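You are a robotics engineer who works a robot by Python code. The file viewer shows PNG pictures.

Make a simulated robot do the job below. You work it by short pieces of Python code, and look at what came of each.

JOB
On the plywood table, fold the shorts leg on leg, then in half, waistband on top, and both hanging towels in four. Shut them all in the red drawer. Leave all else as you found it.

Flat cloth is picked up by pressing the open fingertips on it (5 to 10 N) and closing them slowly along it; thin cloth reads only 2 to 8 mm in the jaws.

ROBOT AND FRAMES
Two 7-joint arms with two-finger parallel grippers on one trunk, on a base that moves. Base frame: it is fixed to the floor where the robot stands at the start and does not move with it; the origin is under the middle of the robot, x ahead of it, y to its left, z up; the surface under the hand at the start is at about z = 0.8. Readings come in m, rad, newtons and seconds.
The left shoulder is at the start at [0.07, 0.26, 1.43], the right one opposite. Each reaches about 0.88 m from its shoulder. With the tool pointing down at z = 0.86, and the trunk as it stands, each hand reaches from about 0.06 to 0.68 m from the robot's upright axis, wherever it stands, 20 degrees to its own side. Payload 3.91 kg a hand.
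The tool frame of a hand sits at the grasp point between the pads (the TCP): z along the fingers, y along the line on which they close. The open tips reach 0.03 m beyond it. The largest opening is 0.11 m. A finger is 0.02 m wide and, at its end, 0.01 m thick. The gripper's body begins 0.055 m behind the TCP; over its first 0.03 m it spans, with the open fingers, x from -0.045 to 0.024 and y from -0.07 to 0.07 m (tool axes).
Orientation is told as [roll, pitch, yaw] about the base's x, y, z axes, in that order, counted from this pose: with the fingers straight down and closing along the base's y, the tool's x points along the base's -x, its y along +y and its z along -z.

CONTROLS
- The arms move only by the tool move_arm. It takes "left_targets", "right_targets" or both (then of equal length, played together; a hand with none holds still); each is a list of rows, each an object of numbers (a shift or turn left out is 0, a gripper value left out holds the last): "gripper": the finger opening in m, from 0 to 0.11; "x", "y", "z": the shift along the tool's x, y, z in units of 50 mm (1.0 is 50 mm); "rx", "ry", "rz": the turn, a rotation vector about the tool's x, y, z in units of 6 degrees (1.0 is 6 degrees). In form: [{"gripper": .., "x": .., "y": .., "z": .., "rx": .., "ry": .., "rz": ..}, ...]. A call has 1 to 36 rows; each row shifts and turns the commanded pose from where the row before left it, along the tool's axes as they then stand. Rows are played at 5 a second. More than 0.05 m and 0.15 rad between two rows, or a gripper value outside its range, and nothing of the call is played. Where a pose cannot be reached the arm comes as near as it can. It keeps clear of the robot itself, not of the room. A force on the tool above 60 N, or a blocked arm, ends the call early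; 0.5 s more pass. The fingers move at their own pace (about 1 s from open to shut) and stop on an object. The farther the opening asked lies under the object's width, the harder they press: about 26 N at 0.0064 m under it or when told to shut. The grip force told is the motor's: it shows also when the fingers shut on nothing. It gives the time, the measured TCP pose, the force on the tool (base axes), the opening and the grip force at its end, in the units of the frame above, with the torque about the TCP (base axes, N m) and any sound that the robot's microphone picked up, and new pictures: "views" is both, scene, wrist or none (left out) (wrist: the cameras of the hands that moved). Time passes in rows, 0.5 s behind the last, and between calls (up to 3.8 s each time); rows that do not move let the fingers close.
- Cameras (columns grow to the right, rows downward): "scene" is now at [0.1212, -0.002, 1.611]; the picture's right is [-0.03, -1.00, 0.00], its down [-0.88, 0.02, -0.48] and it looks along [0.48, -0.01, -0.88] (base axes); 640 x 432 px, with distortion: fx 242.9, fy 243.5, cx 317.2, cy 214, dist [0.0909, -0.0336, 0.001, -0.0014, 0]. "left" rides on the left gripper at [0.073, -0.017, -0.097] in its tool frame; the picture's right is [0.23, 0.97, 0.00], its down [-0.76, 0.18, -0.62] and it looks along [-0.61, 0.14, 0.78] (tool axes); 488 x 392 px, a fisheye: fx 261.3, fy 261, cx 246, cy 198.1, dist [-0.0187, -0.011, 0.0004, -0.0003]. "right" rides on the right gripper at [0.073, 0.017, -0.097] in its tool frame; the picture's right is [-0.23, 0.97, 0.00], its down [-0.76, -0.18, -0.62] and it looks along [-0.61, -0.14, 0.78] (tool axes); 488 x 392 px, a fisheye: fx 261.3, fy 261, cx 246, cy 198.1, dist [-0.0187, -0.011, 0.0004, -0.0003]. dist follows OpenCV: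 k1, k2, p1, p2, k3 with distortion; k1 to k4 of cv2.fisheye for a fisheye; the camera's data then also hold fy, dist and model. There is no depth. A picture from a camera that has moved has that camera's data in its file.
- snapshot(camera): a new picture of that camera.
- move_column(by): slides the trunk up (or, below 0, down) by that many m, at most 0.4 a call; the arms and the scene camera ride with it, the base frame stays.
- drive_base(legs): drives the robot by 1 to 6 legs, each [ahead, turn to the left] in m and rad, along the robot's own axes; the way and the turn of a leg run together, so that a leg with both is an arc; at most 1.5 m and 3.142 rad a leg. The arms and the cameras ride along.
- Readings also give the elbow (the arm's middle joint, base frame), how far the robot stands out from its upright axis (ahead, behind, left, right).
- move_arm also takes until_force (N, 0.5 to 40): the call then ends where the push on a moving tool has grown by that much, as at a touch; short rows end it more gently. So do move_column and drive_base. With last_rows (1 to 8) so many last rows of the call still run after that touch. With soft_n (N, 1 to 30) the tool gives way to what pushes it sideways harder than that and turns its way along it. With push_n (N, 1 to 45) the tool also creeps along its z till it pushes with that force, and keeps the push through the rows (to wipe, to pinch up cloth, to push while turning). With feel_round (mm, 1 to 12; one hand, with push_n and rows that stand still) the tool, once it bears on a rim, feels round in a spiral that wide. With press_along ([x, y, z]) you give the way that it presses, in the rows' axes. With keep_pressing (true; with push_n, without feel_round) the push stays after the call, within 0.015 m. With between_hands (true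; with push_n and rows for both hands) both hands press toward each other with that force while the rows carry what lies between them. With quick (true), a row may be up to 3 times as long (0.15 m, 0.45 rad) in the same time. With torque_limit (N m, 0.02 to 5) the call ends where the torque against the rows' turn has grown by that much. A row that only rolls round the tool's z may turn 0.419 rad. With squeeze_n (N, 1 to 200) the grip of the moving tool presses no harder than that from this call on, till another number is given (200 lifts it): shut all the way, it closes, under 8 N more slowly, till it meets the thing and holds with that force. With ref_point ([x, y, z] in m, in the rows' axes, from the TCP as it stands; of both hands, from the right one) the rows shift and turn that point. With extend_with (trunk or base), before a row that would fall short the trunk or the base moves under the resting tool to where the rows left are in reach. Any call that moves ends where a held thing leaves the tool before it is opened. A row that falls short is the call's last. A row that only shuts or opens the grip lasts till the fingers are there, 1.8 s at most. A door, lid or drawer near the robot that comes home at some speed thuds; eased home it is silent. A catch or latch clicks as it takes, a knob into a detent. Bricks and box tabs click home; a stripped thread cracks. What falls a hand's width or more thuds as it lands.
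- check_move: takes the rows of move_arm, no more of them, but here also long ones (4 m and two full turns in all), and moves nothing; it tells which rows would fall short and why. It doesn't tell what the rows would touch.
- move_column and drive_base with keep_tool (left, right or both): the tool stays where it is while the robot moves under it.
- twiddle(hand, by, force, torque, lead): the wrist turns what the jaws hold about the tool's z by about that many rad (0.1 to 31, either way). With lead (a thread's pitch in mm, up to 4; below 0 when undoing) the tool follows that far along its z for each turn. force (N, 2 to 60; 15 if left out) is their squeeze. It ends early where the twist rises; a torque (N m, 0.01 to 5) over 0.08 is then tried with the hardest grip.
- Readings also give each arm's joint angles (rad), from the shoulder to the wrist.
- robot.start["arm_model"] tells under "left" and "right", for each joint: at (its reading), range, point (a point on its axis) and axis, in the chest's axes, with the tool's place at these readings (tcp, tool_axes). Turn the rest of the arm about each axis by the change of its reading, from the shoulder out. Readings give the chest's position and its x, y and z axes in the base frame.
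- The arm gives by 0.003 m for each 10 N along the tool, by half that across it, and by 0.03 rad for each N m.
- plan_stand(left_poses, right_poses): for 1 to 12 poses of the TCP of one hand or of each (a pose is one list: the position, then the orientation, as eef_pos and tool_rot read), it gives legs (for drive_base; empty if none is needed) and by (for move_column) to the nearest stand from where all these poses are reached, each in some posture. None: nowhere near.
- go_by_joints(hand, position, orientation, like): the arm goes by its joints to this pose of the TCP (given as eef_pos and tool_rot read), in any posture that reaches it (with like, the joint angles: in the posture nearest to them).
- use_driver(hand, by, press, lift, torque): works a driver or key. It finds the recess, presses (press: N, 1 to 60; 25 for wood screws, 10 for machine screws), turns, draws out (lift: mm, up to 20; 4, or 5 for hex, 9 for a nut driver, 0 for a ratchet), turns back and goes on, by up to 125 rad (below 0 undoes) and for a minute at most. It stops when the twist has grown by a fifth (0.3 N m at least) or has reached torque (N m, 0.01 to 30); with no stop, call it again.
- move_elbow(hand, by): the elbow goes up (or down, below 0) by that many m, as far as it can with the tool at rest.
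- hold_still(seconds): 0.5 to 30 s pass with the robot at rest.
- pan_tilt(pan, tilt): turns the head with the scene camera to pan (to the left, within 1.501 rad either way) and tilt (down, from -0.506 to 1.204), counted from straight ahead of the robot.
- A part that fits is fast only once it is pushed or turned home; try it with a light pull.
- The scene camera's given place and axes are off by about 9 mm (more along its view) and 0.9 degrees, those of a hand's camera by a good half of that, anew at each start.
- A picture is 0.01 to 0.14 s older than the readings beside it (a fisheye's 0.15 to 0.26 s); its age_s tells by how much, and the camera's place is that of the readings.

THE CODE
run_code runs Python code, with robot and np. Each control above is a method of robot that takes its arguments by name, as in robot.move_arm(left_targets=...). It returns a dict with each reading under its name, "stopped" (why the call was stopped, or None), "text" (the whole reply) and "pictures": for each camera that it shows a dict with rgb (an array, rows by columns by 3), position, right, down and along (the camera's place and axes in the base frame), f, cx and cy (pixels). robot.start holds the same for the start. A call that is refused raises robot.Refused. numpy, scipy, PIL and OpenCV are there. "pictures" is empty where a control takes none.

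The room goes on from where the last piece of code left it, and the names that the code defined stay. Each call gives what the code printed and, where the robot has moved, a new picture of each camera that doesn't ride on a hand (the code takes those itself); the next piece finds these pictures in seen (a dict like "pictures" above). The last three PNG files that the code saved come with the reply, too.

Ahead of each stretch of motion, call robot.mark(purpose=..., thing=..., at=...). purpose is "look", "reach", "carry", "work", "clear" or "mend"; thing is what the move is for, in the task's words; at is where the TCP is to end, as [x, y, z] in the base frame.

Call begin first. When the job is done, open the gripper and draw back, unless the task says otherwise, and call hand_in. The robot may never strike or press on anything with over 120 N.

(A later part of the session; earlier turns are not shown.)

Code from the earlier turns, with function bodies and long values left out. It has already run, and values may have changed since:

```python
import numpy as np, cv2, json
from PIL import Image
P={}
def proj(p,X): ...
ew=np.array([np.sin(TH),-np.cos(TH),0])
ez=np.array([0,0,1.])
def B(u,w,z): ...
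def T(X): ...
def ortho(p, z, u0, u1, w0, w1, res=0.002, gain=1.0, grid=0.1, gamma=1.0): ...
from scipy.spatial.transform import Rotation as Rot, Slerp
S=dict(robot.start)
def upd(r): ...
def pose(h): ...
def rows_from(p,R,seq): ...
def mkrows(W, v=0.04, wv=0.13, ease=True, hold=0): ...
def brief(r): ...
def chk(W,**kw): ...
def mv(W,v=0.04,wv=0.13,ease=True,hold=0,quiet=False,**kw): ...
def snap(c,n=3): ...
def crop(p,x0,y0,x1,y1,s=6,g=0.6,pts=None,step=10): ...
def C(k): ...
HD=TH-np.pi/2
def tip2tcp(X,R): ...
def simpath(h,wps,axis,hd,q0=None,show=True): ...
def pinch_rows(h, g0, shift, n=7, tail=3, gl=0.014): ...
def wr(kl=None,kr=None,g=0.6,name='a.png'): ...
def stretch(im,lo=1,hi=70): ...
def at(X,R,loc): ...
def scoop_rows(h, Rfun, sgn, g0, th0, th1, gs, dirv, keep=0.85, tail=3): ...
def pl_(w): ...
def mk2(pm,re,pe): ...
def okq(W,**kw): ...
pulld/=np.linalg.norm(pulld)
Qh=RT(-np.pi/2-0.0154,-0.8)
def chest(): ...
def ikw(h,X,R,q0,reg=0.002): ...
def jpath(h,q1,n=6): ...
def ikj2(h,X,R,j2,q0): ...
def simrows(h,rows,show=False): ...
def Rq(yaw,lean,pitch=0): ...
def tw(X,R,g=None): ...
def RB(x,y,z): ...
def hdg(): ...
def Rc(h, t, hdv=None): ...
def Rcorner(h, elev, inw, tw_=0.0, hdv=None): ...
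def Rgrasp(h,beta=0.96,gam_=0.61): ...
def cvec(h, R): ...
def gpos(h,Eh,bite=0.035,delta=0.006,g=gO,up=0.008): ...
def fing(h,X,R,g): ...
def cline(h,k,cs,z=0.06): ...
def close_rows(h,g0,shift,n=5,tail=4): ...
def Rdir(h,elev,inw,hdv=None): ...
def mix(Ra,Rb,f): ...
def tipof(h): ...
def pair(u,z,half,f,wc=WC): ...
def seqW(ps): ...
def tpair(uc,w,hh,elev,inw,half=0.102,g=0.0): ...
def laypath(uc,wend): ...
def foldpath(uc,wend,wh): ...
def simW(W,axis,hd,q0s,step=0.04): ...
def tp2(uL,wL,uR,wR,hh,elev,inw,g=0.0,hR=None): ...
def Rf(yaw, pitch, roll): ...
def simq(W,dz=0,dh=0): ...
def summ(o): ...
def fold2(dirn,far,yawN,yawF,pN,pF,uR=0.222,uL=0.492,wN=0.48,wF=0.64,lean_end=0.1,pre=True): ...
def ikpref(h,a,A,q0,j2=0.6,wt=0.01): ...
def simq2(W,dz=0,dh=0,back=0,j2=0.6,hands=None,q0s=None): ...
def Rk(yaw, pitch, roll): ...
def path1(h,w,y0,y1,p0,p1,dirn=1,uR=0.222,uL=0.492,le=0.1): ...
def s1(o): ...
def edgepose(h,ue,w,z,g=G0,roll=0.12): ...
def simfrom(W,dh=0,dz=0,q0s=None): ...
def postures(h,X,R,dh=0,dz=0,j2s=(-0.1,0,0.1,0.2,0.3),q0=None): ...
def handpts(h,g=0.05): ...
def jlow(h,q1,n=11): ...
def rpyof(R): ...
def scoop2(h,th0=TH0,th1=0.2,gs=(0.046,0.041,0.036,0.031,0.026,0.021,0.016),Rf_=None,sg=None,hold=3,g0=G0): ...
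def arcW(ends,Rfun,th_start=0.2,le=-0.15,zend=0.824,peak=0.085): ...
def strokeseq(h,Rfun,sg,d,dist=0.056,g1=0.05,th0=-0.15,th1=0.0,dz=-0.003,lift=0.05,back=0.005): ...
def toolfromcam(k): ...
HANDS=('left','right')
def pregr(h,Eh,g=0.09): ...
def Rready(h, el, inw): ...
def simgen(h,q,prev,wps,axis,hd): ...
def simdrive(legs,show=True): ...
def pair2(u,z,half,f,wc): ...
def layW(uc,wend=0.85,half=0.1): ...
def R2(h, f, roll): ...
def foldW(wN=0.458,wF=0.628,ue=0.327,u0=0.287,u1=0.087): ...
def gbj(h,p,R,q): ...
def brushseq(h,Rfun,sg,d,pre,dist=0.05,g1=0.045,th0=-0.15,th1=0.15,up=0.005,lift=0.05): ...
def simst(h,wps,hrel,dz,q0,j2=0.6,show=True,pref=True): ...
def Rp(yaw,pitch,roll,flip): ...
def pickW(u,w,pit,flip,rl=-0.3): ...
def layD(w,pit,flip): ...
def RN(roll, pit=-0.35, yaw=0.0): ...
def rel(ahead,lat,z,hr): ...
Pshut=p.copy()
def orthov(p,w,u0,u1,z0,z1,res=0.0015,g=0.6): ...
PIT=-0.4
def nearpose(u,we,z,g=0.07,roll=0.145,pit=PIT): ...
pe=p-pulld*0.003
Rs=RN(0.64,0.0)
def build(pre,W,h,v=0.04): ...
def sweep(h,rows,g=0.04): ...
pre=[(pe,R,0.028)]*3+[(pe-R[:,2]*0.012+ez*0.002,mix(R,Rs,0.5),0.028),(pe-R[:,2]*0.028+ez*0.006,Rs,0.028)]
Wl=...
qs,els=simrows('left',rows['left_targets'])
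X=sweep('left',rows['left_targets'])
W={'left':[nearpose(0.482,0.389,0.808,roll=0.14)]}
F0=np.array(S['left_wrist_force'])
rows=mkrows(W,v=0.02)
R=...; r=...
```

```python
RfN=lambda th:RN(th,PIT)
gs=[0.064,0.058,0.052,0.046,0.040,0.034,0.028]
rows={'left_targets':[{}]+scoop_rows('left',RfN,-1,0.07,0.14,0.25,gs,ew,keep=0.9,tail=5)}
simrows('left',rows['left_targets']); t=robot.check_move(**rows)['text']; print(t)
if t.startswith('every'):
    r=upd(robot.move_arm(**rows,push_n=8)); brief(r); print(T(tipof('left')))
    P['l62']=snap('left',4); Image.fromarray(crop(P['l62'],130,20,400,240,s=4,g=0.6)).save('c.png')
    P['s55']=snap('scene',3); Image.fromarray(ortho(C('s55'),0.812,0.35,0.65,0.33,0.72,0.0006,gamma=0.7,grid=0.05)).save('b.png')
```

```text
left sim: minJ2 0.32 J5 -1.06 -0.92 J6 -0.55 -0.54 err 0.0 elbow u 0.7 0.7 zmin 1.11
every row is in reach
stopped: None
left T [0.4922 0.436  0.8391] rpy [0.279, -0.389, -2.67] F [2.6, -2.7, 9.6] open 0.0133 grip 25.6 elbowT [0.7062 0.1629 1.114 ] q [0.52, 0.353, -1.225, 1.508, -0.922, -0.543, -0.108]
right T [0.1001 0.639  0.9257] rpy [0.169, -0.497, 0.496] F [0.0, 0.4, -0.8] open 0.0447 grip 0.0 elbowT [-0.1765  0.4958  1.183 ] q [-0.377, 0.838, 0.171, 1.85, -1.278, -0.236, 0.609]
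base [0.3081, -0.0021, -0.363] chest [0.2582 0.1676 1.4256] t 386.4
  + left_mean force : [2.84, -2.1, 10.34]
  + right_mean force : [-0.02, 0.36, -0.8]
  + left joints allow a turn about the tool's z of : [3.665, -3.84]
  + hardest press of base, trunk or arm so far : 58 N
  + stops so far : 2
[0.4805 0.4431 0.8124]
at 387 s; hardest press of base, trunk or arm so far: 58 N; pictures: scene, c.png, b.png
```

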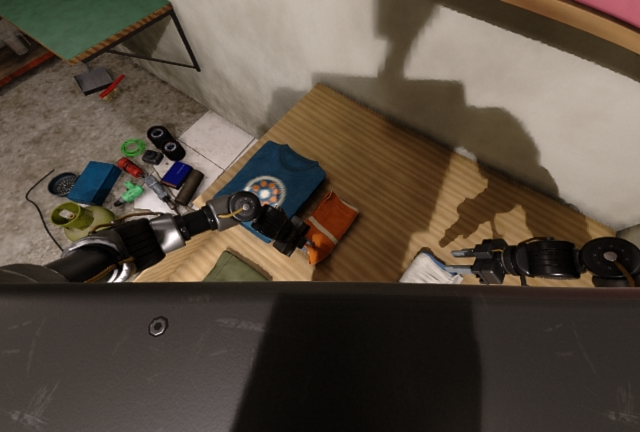

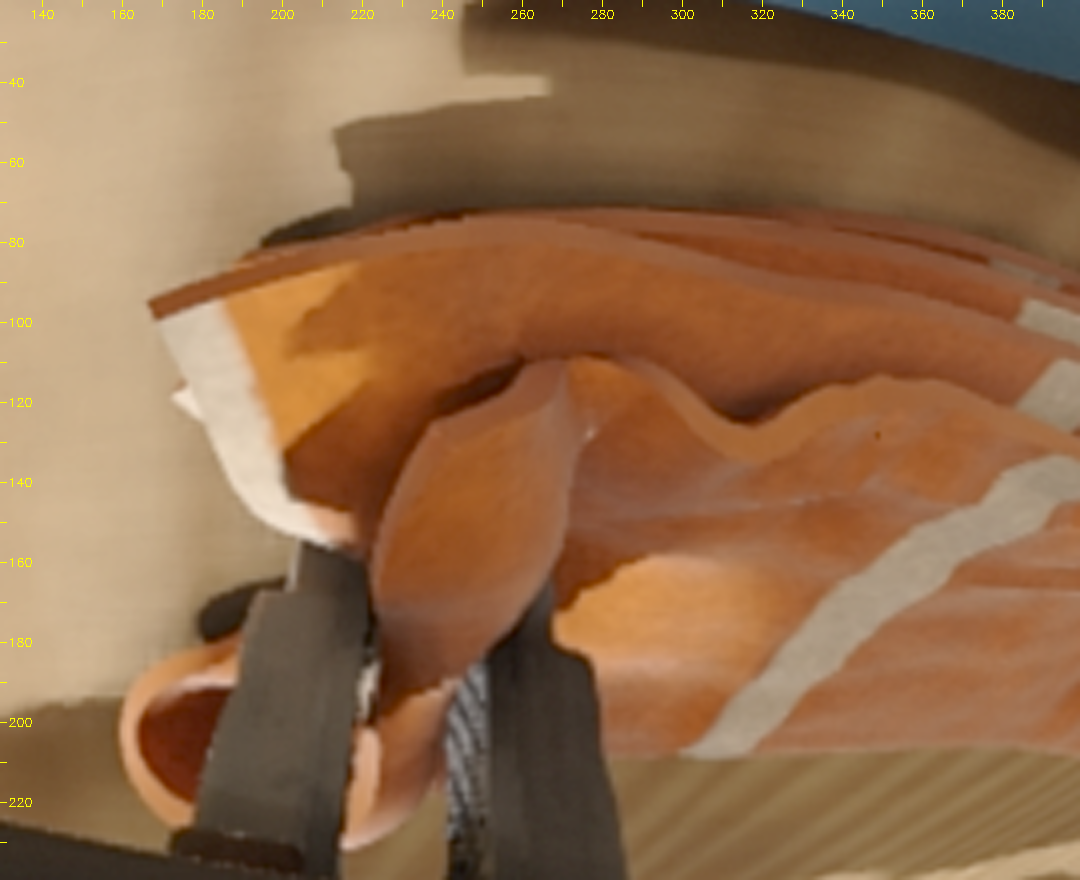

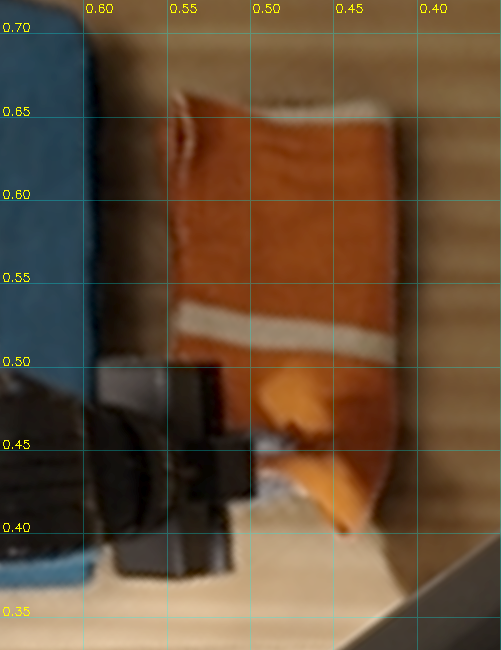

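```python
def liftW(top,roll): 
    return {'left':[tw(B(0.479,0.415,0.87),RN(0.4,PIT),0.0),tw(B(0.477,0.345,0.96),RN(roll*0.8,PIT),0.0),tw(B(0.475,*top),RN(roll,PIT),0.0)]}
layO=[tw(B(0.475,0.305,0.90),RN(0.55,PIT),0.0),tw(B(0.475,0.285,0.825),RN(0.45,PIT),0.0),tw(B(0.475,0.20,0.73),RN(0.35,PIT),0.0),tw(B(0.475,0.10,0.652),RN(0.25,PIT),0.0)]
for top,roll in(((0.27,1.015),0.6),((0.27,1.015),0.9),((0.25,1.005),0.8)):
    W=liftW(top,roll); o=simfrom({'left':W['left']+layO}); print(top,roll,o['left'][1].max().round(4)); print(o['left'][3].round(2)); chk(W,v=0.03)
```

```text
(0.27, 1.015) 0.6 0.015
[[ 0.46  0.5  -1.2   1.85 -0.86 -0.64 -0.09]
 [ 0.45  0.69 -1.19  2.3  -0.95 -0.78  0.15]
 [ 0.65  0.97 -1.87  2.51 -0.02 -0.81 -0.43]
 [ 0.62  0.81 -1.88  2.18 -0.03 -0.68 -0.38]
 [ 0.57  0.74 -1.9   1.95 -0.06 -0.57 -0.33]
 [ 0.41  0.71 -1.96  1.66  0.05 -0.38 -0.41]
 [ 0.24  0.65 -2.    1.33  0.13 -0.19 -0.41]]
11 rows: left hand would fall short: row 10, 11 (row 10: joint 4 at its end (1 is at the shoulder); short by 0.008 m and 0.017 rad; the last pose is in reach with the trunk moved by -0.55 m; with extend_with the robot looks for a place from which the rows are in reach)
(0.27, 1.015) 0.9 0.0
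[[ 0.46  0.5  -1.2   1.85 -0.86 -0.64 -0.09]
 [ 0.14  0.79 -1.09  2.28 -0.42 -0.7  -0.53]
 [-0.26  1.   -0.98  2.47 -0.04 -0.52 -0.98]
 [ 0.1   0.78 -1.11  2.17 -0.5  -0.69 -0.47]
 [ 0.07  0.72 -1.14  1.94 -0.47 -0.6  -0.55]
 [-0.05  0.71 -1.19  1.66 -0.32 -0.41 -0.73]
 [-0.13  0.66 -1.24  1.33 -0.24 -0.2  -0.83]]
11 rows: every row is in reach
(0.25, 1.005) 0.8 0.0
[[ 0.46  0.5  -1.2   1.85 -0.86 -0.64 -0.09]
 [ 0.23  0.77 -1.12  2.3  -0.58 -0.75 -0.32]
 [-0.27  1.02 -0.96  2.49 -0.11 -0.59 -0.9 ]
 [ 0.08  0.77 -1.08  2.17 -0.52 -0.69 -0.48]
 [ 0.05  0.72 -1.11  1.94 -0.49 -0.61 -0.56]
 [-0.06  0.71 -1.16  1.66 -0.34 -0.42 -0.74]
 [-0.14  0.66 -1.2   1.33 -0.25 -0.21 -0.84]]
11 rows: every row is in reach
at 387 s; hardest press of base, trunk or arm so far: 58 N; pictures: scene
```

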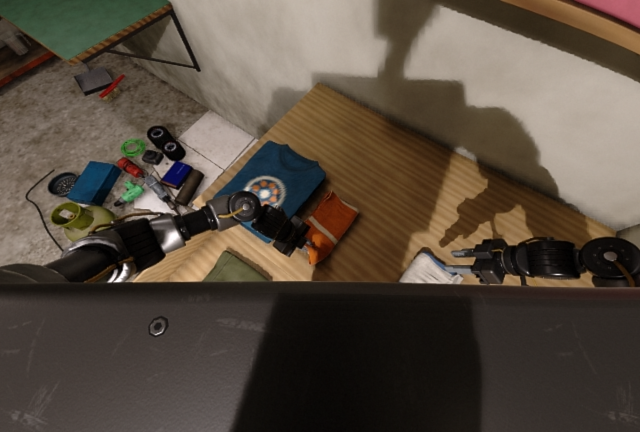

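```python
W=liftW((0.26,1.01),0.9)
if chk(W,v=0.025):
    robot.mark(purpose='carry',thing='orange towel',at=[float(x) for x in layO[-1][0]])
    mv(W,v=0.025)
    wr('l63','r61',g=0.65); P['s56']=snap('scene',2)
```

```text
13 rows: every row is in reach
stopped: None
left T [0.4863 0.2373 1.0243] rpy [0.93, -0.244, -2.885] F [1.7, -0.1, 1.2] open 0.0117 grip 21.0 elbowT [ 0.7293 -0.15    1.207 ] q [-0.288, 1.012, -1.004, 2.456, 0.0, -0.492, -1.023]
right T [0.1005 0.6393 0.9257] rpy [0.169, -0.497, 0.496] F [-0.3, 0.4, -0.6] open 0.0447 grip 0.0 elbowT [-0.1765  0.4958  1.183 ] q [-0.377, 0.84, 0.171, 1.85, -1.278, -0.236, 0.609]
base [0.3081, -0.0021, -0.363] chest [0.259  0.168  1.4256] t 389.7
  + left joints allow a turn about the tool's z of : [1.92, -4.014]
  + hardest press of base, trunk or arm so far : 58 N
  + stops so far : 2
at 391 s; hardest press of base, trunk or arm so far: 58 N; pictures: scene, a.png
```

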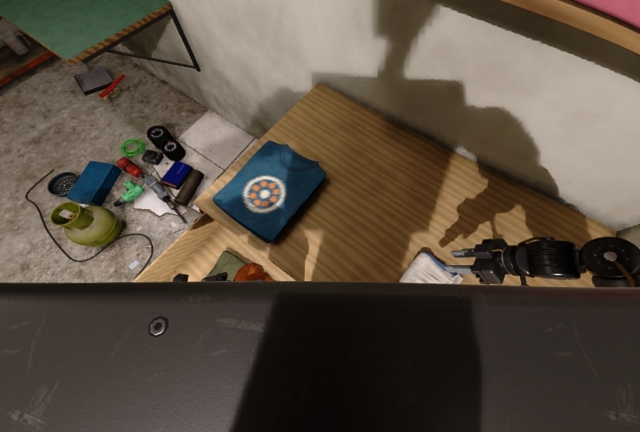

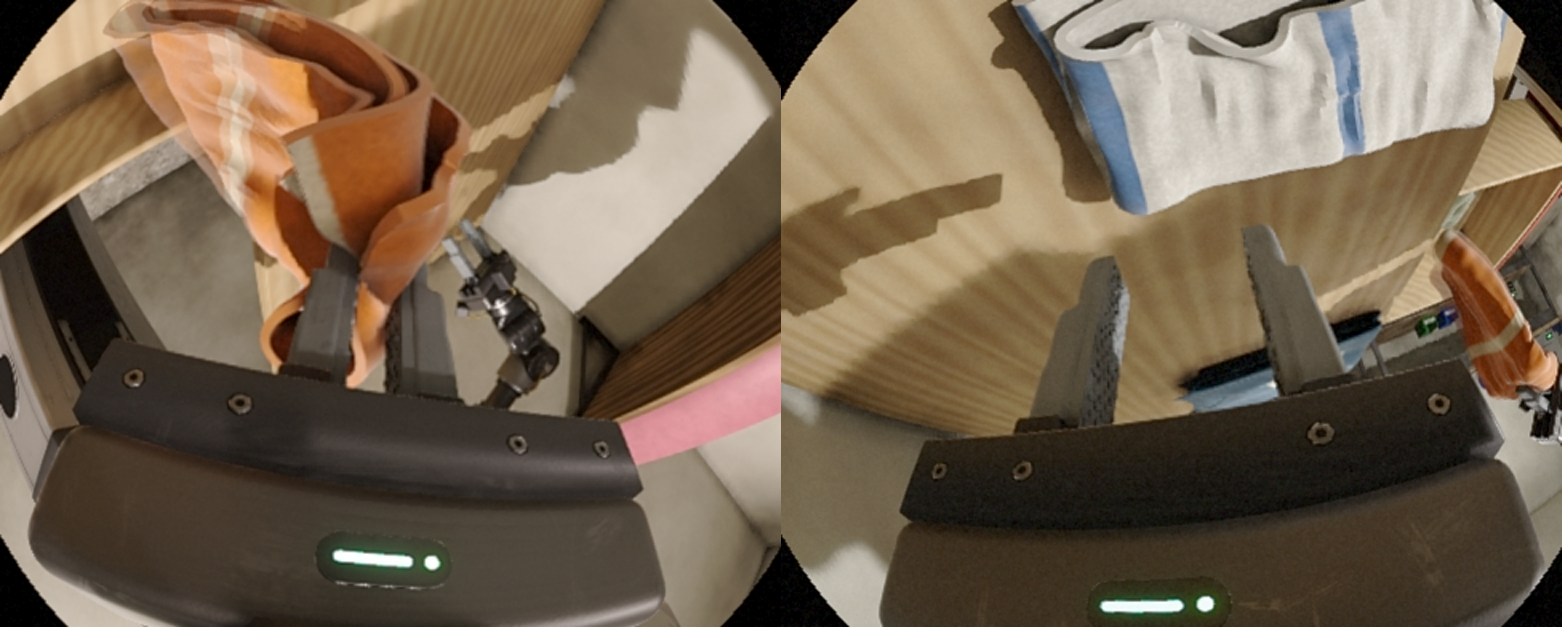

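```python
r=upd(robot.hold_still(seconds=1.0)); print(S['left_opening'],S['left_grip_force'])
P['l63']=snap('left',1); P['r61']=snap('right',1)
tp=T(tipof('left')); print(tp)
grid=[B(u,w,0.79) for u,w in((0.405,0.28),(0.475,0.28),(0.545,0.28),(0.405,0.24),(0.475,0.24),(0.545,0.24))]
Image.fromarray(np.hstack([crop(P['l63'],40,0,310,220,s=3,g=0.6,pts=proj(C('l63'),np.array(grid))),crop(P['r61'],378,125,488,290,s=4,g=0.55,pts=proj(C('r61'),np.array(grid)))])).save('c.png')
```

```text
0.0117 21.3
[0.4746 0.2582 1.0065]
at 397 s; hardest press of base, trunk or arm so far: 58 N; pictures: scene, c.png
```

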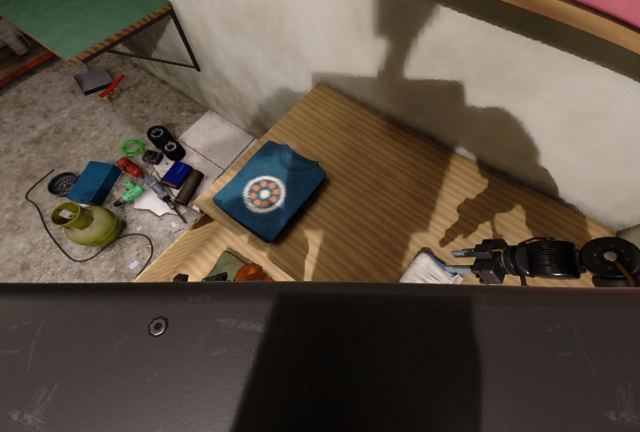

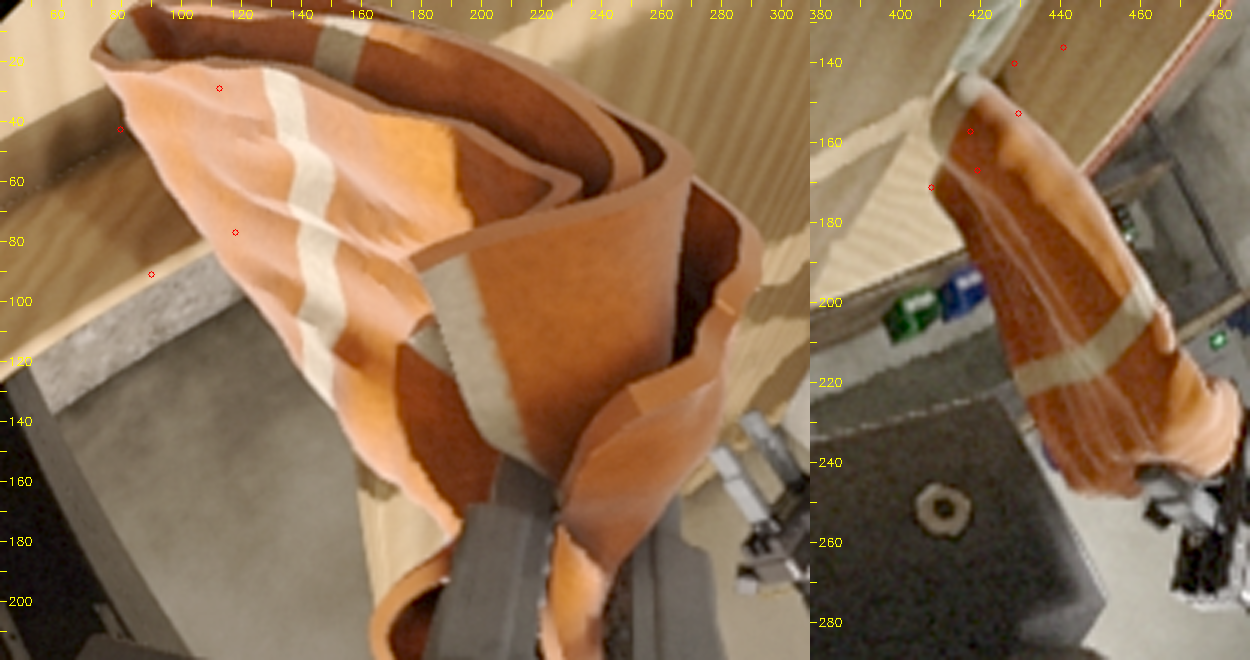

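```python
layO=[tw(B(0.484,0.285,0.92),RN(0.6,PIT),0.0),tw(B(0.483,0.28,0.84),RN(0.45,PIT),0.0),tw(B(0.481,0.19,0.735),RN(0.35,PIT),0.0),tw(B(0.478,0.078,0.655),RN(0.2,PIT),0.0)]
W={'left':layO}; rows=mkrows(W,v=0.025); simrows('left',rows['left_targets'])
X=sweep('left',rows['left_targets'],0.012)
print([(round(float(x[:,1].min()),3),round(float(x[:,1].max()),3),round(float(x[:,0].min()),3),round(float(x[:4,2].min()),3)) for x in X[::2]],X[-1].round(3)[:6])
if chk(W,v=0.025):
    mv(W,v=0.025); wr('l64',None,g=0.6)
    Image.fromarray(ortho(C('l64'),0.637,0.36,0.62,-0.05,0.36,0.0005,gamma=0.6,grid=0.05)).save('b.png')
```

```text
left sim: minJ2 0.69 J5 -0.48 -0.05 J6 -0.66 -0.23 err 0.0 elbow u 0.67 0.74 zmin 1.12
[(0.146, 0.274, 0.467, 0.988), (0.168, 0.293, 0.474, 0.956), (0.174, 0.307, 0.475, 0.92), (0.175, 0.312, 0.474, 0.878), (0.163, 0.302, 0.473, 0.841), (0.129, 0.269, 0.472, 0.806), (0.091, 0.232, 0.472, 0.775), (0.057, 0.199, 0.471, 0.749), (0.02, 0.162, 0.47, 0.725), (-0.01, 0.133, 0.469, 0.709)] [[ 0.533  0.133  0.736]
 [ 0.533 -0.004  0.709]
 [ 0.47   0.128  0.763]
 [ 0.47  -0.01   0.735]
 [ 0.617  0.072  0.727]
 [ 0.617  0.023  0.717]]
19 rows: every row is in reach
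stopped: None
left T [0.4899 0.0733 0.6819] rpy [0.223, -0.389, -2.651] F [1.4, -1.1, 0.0] open 0.0109 grip 19.7 elbowT [ 0.6677 -0.0863  1.117 ] q [-0.138, 0.695, -1.251, 1.354, -0.246, -0.227, -0.796]
right T [0.1004 0.6391 0.9258] rpy [0.169, -0.497, 0.496] F [-0.3, 0.4, -0.5] open 0.0447 grip 0.1 elbowT [-0.1765  0.4958  1.183 ] q [-0.377, 0.84, 0.173, 1.852, -1.279, -0.236, 0.611]
base [0.3081, -0.0021, -0.363] chest [0.2588 0.1677 1.425 ] t 400.8
  + left joints allow a turn about the tool's z of : [2.967, -5.236]
  + hardest press of base, trunk or arm so far : 58 N
  + stops so far : 2
at 401 s; hardest press of base, trunk or arm so far: 58 N; pictures: scene, a.png, b.png
```

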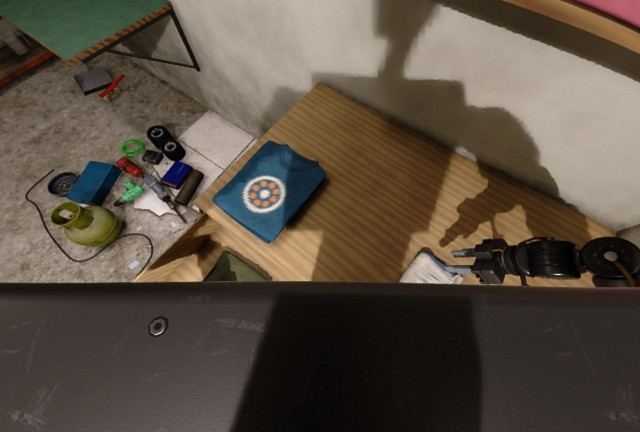

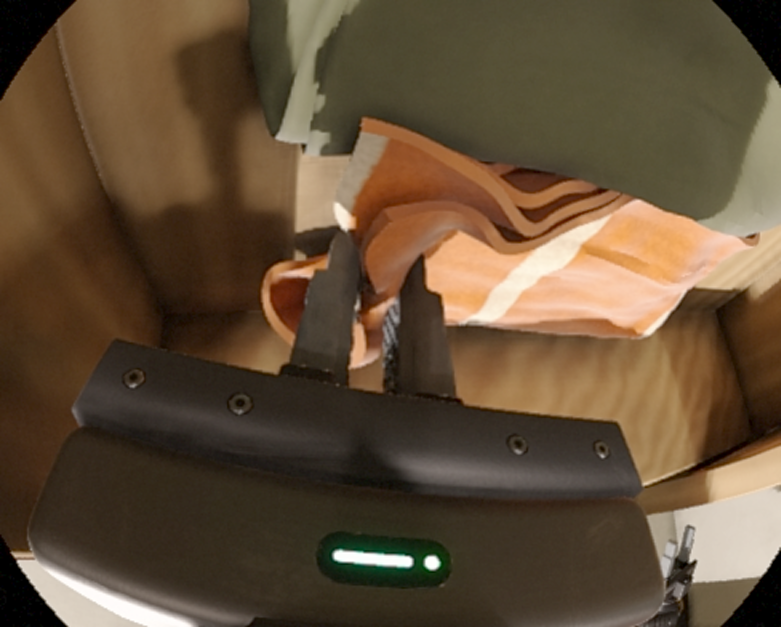

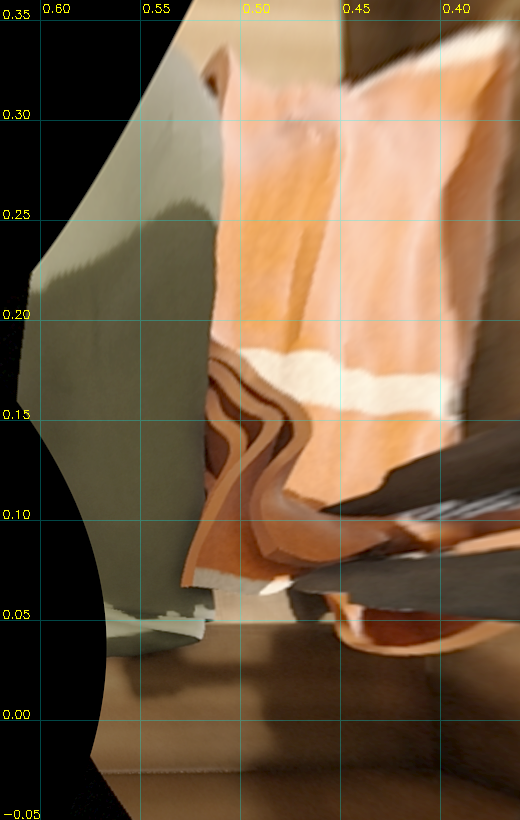

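```python
def inner(w,z,g,roll,u=0.478):
    R=RN(roll,PIT); return (at(B(u,w,z),R,[0,g/2,0.03]),R,g)
g0=S['left_opening']
seq=[inner(0.081,0.648,g0,0.14)[:2]+(0.0,),inner(0.080,0.648,0.025,0.08),inner(0.079,0.648,0.04,0.02),inner(0.076,0.649,0.05,-0.04),inner(0.070,0.651,0.05,-0.1),inner(0.066,0.654,0.05,-0.14),inner(0.066,0.67,0.05,-0.12),inner(0.07,0.70,0.05,-0.05),inner(0.085,0.74,0.05,0.05),inner(0.11,0.775,0.05,0.12),inner(0.13,0.79,0.05,0.15)]
p,R=pose('left'); rows={'left_targets':rows_from(p,R,seq)}
X=sweep('left',rows['left_targets'],0.012); print([(round(float(x[:,1].min()),3),round(float(x[:,2].min()),3)) for x in X])
simrows('left',rows['left_targets']); t=robot.check_move(**rows)['text']; print(t)
if t.startswith('every') and X[:,:,1].min()>-0.02:
    robot.mark(purpose='clear',thing='orange towel',at=[float(x) for x in seq[-1][0]])
    r=upd(robot.move_arm(**rows)); brief(r); wr('l65',None,g=0.6)
    Image.fromarray(ortho(C('l65'),0.64,0.36,0.66,-0.05,0.36,0.0005,gamma=0.6,grid=0.05)).save('b.png')
```

```text
[(-0.007, 0.642), (-0.01, 0.641), (-0.013, 0.643), (-0.016, 0.645), (-0.018, 0.646), (-0.018, 0.649), (-0.02, 0.665), (-0.021, 0.696), (-0.015, 0.733), (0.004, 0.764), (0.022, 0.777)]
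left sim: minJ2 0.66 J5 -0.61 -0.31 J6 -0.6 -0.26 err 0.0 elbow u 0.67 0.72 zmin 1.11
every row is in reach
at 401 s; hardest press of base, trunk or arm so far: 58 N; pictures: scene
```

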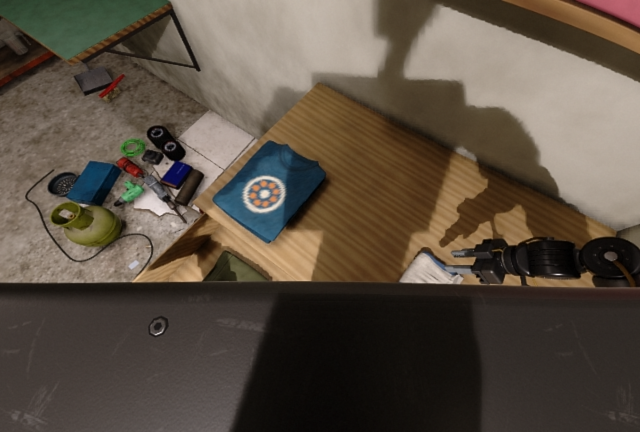

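```python
seq=[inner(0.082,0.648,g0,0.12)[:2]+(0.0,),inner(0.082,0.648,0.024,0.05),inner(0.081,0.648,0.036,-0.01),inner(0.078,0.649,0.044,-0.07),inner(0.072,0.651,0.044,-0.13),inner(0.068,0.654,0.044,-0.16),inner(0.069,0.67,0.044,-0.15),inner(0.076,0.70,0.044,-0.08),inner(0.092,0.74,0.044,0.03),inner(0.115,0.775,0.044,0.12),inner(0.13,0.79,0.044,0.15)]
p,R=pose('left'); rows={'left_targets':rows_from(p,R,seq)}
X=sweep('left',rows['left_targets'],0.012); print([(round(float(x[:,1].min()),3),round(float(x[:,2].min()),3)) for x in X])
t=robot.check_move(**rows)['text']; print(t)
if t.startswith('every') and X[:,:,1].min()>-0.014:
    robot.mark(purpose='clear',thing='orange towel',at=[float(x) for x in seq[-1][0]])
    r=upd(robot.move_arm(**rows)); brief(r); wr('l65',None,g=0.6)
    Image.fromarray(ortho(C('l65'),0.64,0.36,0.66,-0.05,0.36,0.0005,gamma=0.6,grid=0.05)).save('b.png')
```

```text
[(-0.004, 0.642), (-0.005, 0.642), (-0.006, 0.644), (-0.009, 0.644), (-0.01, 0.646), (-0.012, 0.649), (-0.012, 0.665), (-0.01, 0.695), (-0.003, 0.734), (0.012, 0.765), (0.025, 0.778)]
every row is in reach
stopped: None
left T [0.4896 0.1054 0.814 ] rpy [0.159, -0.396, -2.63] F [0.9, -0.5, -0.8] open 0.0442 grip 0.1 elbowT [ 0.7224 -0.108   1.166 ] q [-0.115, 0.894, -1.178, 1.939, -0.487, -0.606, -0.504]
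right T [0.1005 0.6392 0.9258] rpy [0.169, -0.497, 0.496] F [-0.3, 0.7, -0.5] open 0.0447 grip 0.1 elbowT [-0.1765  0.4958  1.183 ] q [-0.377, 0.84, 0.173, 1.852, -1.279, -0.236, 0.611]
base [0.3081, -0.0021, -0.363] chest [0.2588 0.1677 1.425 ] t 403.6
  + left joints allow a turn about the tool's z of : [2.618, -3.665]
  + hardest press of base, trunk or arm so far : 58 N
  + stops so far : 2
at 404 s; hardest press of base, trunk or arm so far: 58 N; pictures: scene, a.png, b.png
```

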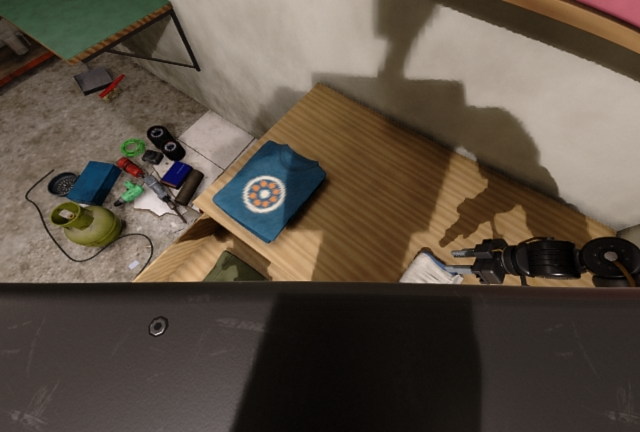

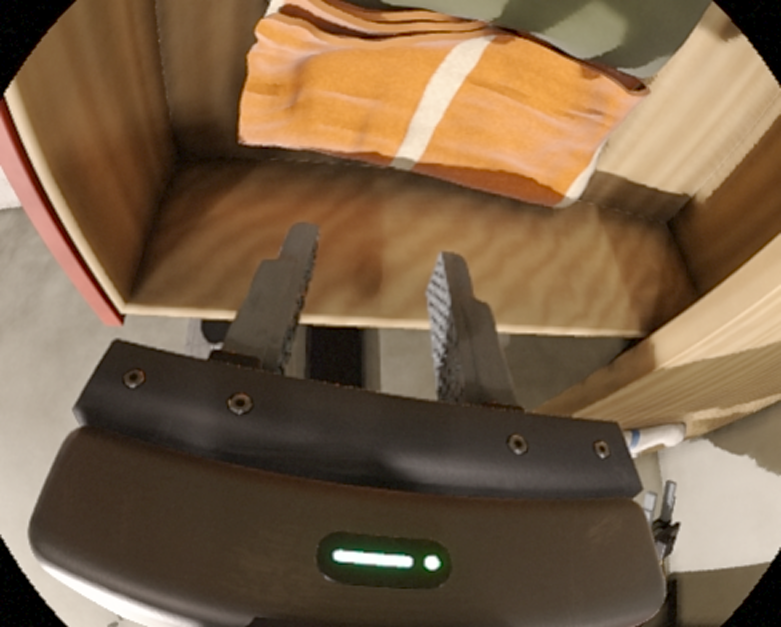

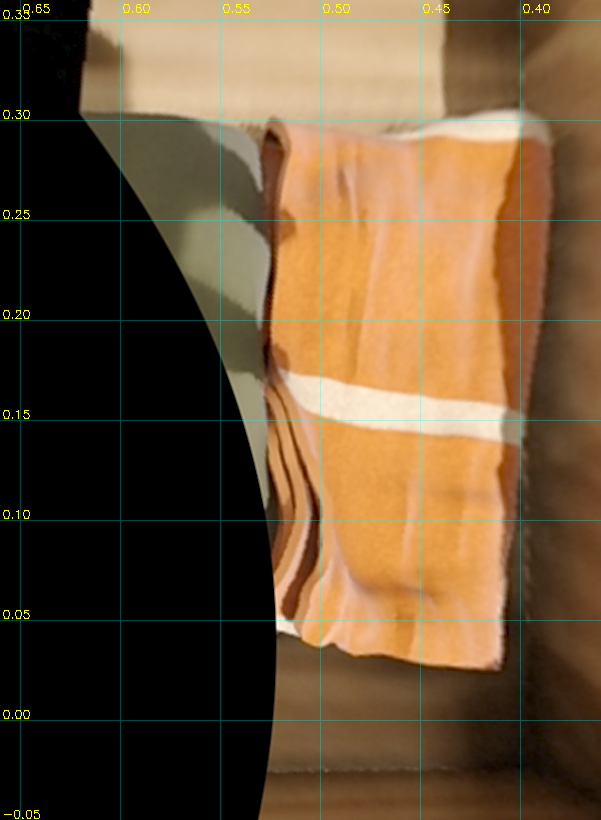

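```python
P['r62']=snap('right',4); P['s57']=snap('scene',4)
Image.fromarray(np.hstack([ortho(C('r62'),z,0.0,0.22,0.55,0.72,0.0004,gamma=0.9,grid=0.02) for z in(0.805,0.82)]+[ortho(C('s57'),0.81,0.0,0.22,0.55,0.72,0.0004,gamma=0.9,grid=0.02)])).save('b.png')
Image.fromarray(ortho(C('l56'),0.806,0.0,0.22,0.55,0.72,0.0004,gamma=0.7,grid=0.02)).save('c.png')
```

```text
at 404 s; hardest press of base, trunk or arm so far: 58 N; pictures: b.png, c.png
```

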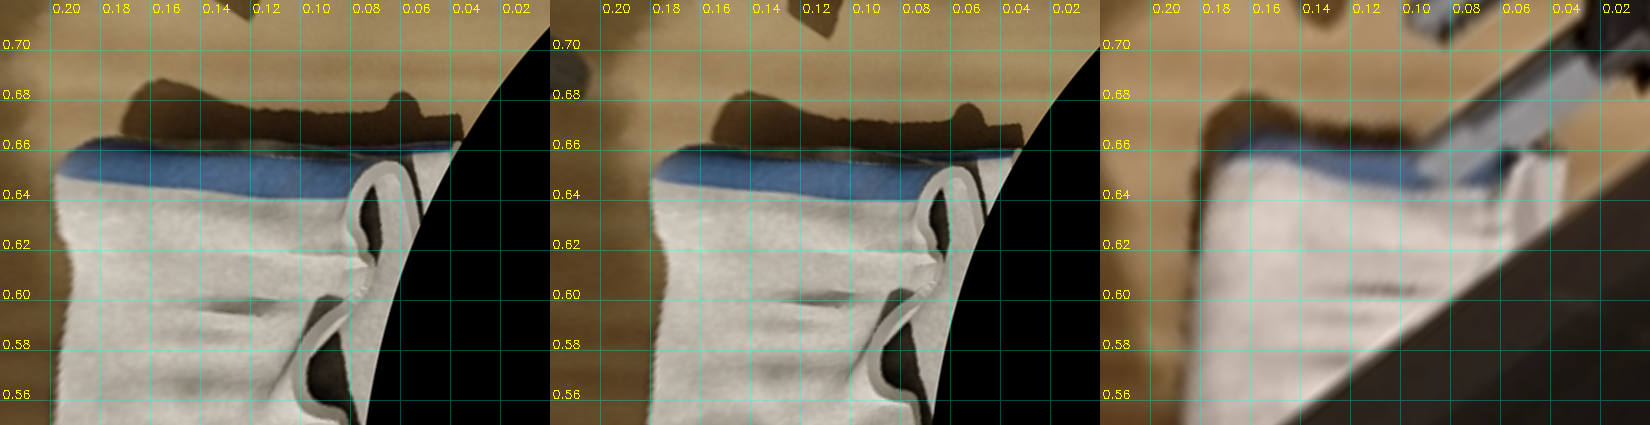

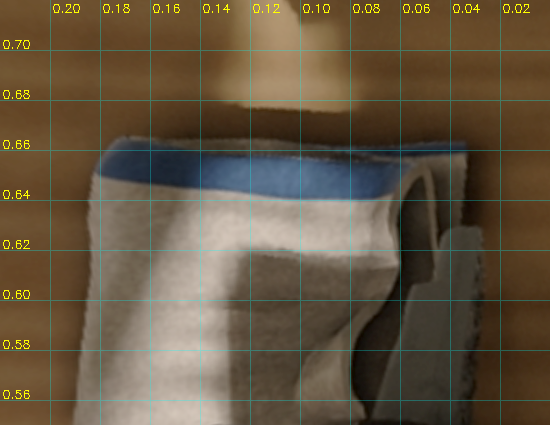

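```python
PW=-0.5
RfW=lambda th:Rp(np.pi/2,PW,th,False)
def farpose(u,we,z,g=0.07,roll=0.145):
    R=RfW(roll); return (at(B(u,we,z),R,[0,-g/2,0.03]),R,g)
HR2=1.6; DZ2=-0.17; dth=HR2-(hdg()-HD)
Pgo=Pshut+pulld*0.396
c0=chest()[0]*[1,1,0]; Zr=Rot.from_euler('z',-dth).as_matrix()
park=(c0+Zr@(Pgo-Qh[:,2]*0.10-c0)-ez*DZ2,Zr@Qh,0.028); print(T(park[0]),T(park[1][:,2]))
W={'right':[farpose(0.119,0.673,0.86),farpose(0.12,0.672,0.809)],'left':[(pose('left')[0]*0.4+park[0]*0.6+ez*0.03,mix(pose('left')[1],park[1],0.6),0.028),park]}
rows=mkrows(W,v=0.035)
for h in HANDS: qs,els=simrows(h,rows[h+'_targets']); print(qs[-1].round(2))
X=sweep('left',rows['left_targets']); print([(round(float(x[:,1].max()),3),round(float(x[:,2].min()),3)) for x in X])
print([round(float(x[:,2].min()),3) for x in sweep('right',rows['right_targets'])])
chk(W,v=0.035)
```

```text
[0.7163 0.2225 0.9431] [-0.5904  0.4074 -0.6967]
left sim: minJ2 0.93 J5 -0.77 -0.5 J6 -0.59 0.29 err 0.0 elbow u 0.73 0.83 zmin 1.18
[ 0.33  1.18 -1.02  1.77 -0.77  0.29 -1.33]
right sim: minJ2 0.73 J5 -1.28 -1.15 J6 -0.27 -0.24 err 0.0 elbow u -0.18 -0.14 zmin 1.15
[-0.28  0.73  0.03  1.54 -1.15 -0.27  0.32]
[(0.174, 0.792), (0.185, 0.816), (0.195, 0.837), (0.204, 0.855), (0.213, 0.87), (0.222, 0.881), (0.229, 0.89), (0.246, 0.898), (0.263, 0.903), (0.272, 0.905)]
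[0.888, 0.884, 0.879, 0.872, 0.863, 0.854, 0.843, 0.829, 0.812, 0.803]
10 rows: every row is in reach
at 404 s; hardest press of base, trunk or arm so far: 58 N; pictures: scene
```

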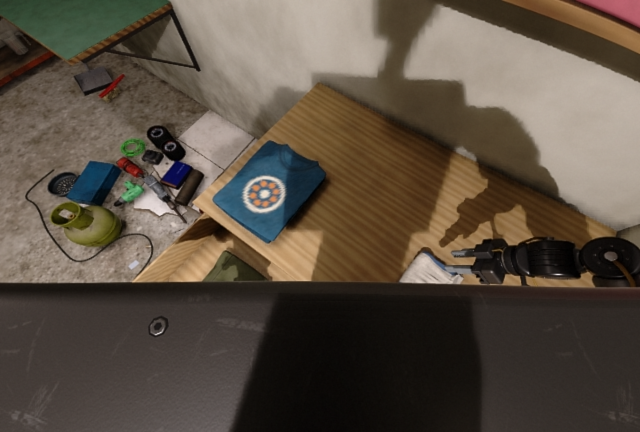

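```python
robot.mark(purpose='reach',thing='white towel',at=[float(x) for x in W['right'][-1][0]])
F0=np.array(S['right_wrist_force'])
mv(W,v=0.035,quiet=True)
r=upd(robot.move_arm(right_targets=[{}]*5,push_n=7)); brief(r)
p,R=pose('right'); print('outer',T(p+R@[0,-0.035,0.03]),'inner',T(p+R@[0,0.035,0.03]),np.array(S['right_wrist_force'])-F0)
P['r63']=snap('right',4); Image.fromarray(crop(P['r63'],110,20,380,240,s=4,g=0.8)).save('c.png')
wr('l66',None,g=0.6)
Image.fromarray(ortho(C('l66'),0.645,0.36,0.88,-0.05,0.38,0.0006,gamma=0.6,grid=0.05)).save('b.png')
```

```text
stopped: None
left T [0.7173 0.221  0.942 ] rpy [0.801, 0.009, 2.745] F [1.6, -0.2, 0.1] open 0.0281 grip 0.1 elbowT [ 0.8248 -0.0748  1.271 ] q [0.323, 1.178, -1.011, 1.759, -0.775, 0.295, -1.332]
right T [0.1071 0.6404 0.8369] rpy [0.164, -0.49, 0.499] F [-2.0, -0.7, 5.9] open 0.0697 grip 0.0 elbowT [-0.1455  0.4957  1.153 ] q [-0.272, 0.761, -0.04, 1.543, -1.091, -0.244, 0.342]
base [0.3081, -0.0021, -0.363] chest [0.2587 0.1671 1.4259] t 407.4
  + left_mean force : [1.57, -0.3, 0.07]
  + right_mean force : [-1.14, -0.43, 2.98]
  + right joints allow a turn about the tool's z of : [2.793, -3.665]
  + hardest press of base, trunk or arm so far : 58 N
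  + stops so far : 2
outer [0.1214 0.6712 0.8057] inner [0.1214 0.6019 0.8158] [-1.7 -1.4  6.4]
at 408 s; hardest press of base, trunk or arm so far: 58 N; pictures: scene, c.png, a.png, b.png
```

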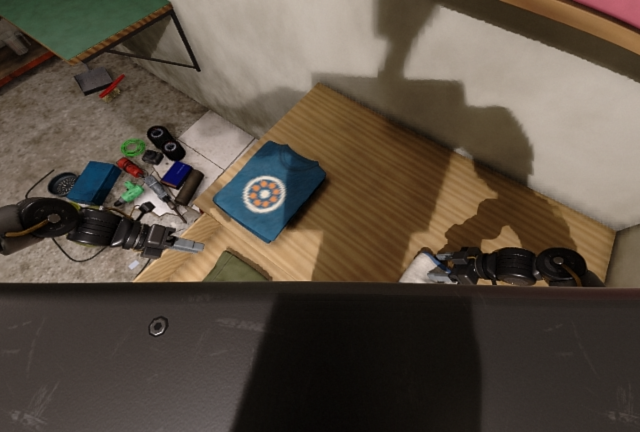

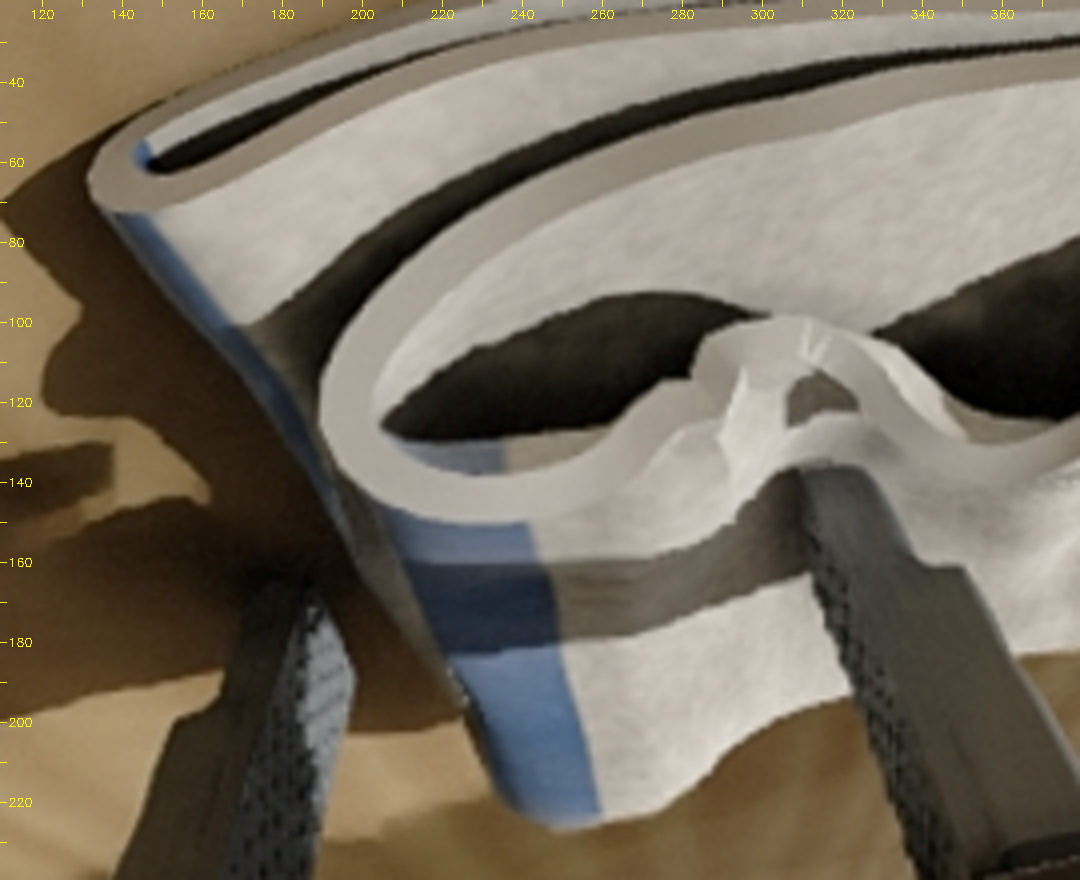

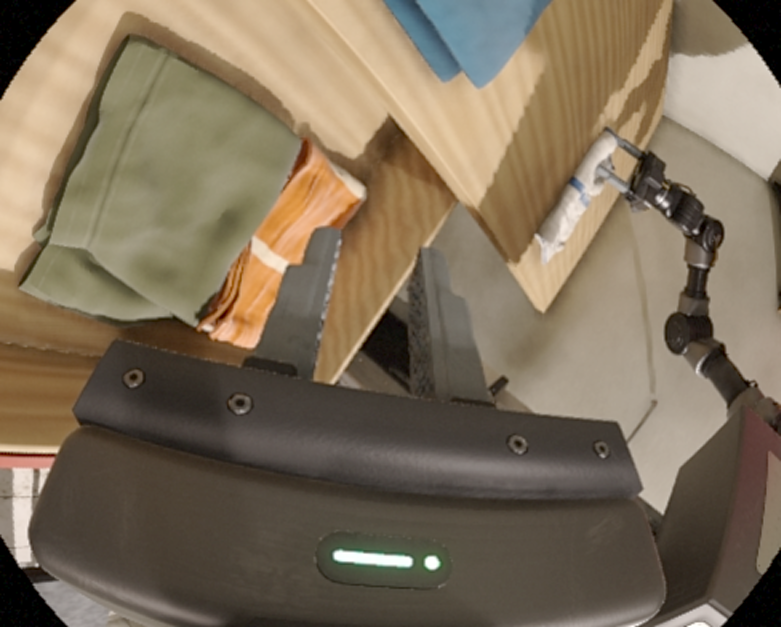

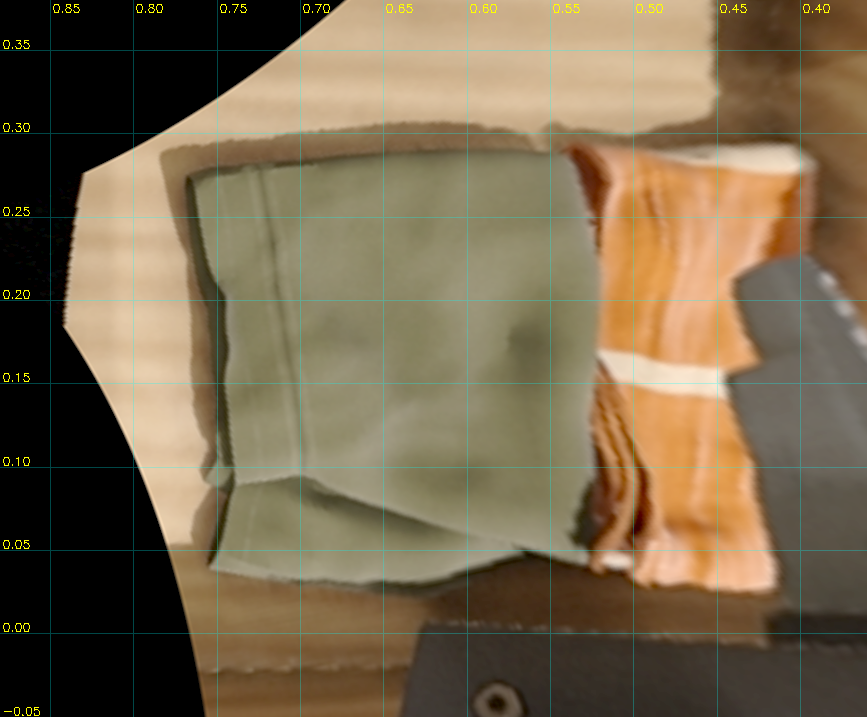

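```python
rows={'right_targets':[{}]+scoop_rows('right',RfW,-1,0.07,0.145,0.25,gs,-ew,keep=0.9,tail=5)}
simrows('right',rows['right_targets']); t=robot.check_move(**rows)['text']; print(t)
if t.startswith('every'):
    r=upd(robot.move_arm(**rows,push_n=8)); brief(r); print(T(tipof('right')))
    P['r64']=snap('right',4); Image.fromarray(crop(P['r64'],110,0,380,240,s=4,g=0.8)).save('c.png')
    P['l67']=snap('left',4); Image.fromarray(crop(P['l67'],320,60,430,180,s=7,g=0.8)).save('b.png')
```

```text
right sim: minJ2 0.76 J5 -1.17 -1.09 J6 -0.25 -0.2 err 0.0 elbow u -0.15 -0.14 zmin 1.15
every row is in reach
stopped: None
left T [0.7177 0.2205 0.9419] rpy [0.801, 0.009, 2.745] F [1.6, -0.3, 0.2] open 0.0281 grip 0.0 elbowT [ 0.8248 -0.0748  1.271 ] q [0.323, 1.178, -1.011, 1.759, -0.775, 0.295, -1.332]
right T [0.108  0.626  0.8369] rpy [0.293, -0.482, 0.442] F [-0.7, 2.2, 10.1] open 0.013 grip 25.5 elbowT [-0.1387  0.5073  1.152 ] q [-0.225, 0.768, -0.073, 1.489, -1.183, -0.188, 0.4]
base [0.3081, -0.0021, -0.363] chest [0.2594 0.1662 1.4259] t 410.7
  + left_mean force : [1.62, -0.31, 0.17]
  + right_mean force : [-0.92, 2.03, 10.16]
  + right joints allow a turn about the tool's z of : [2.618, -3.665]
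  + hardest press of base, trunk or arm so far : 58 N
  + stops so far : 2
[0.1223 0.6192 0.8115]
at 411 s; hardest press of base, trunk or arm so far: 58 N; pictures: scene, c.png, b.png
```

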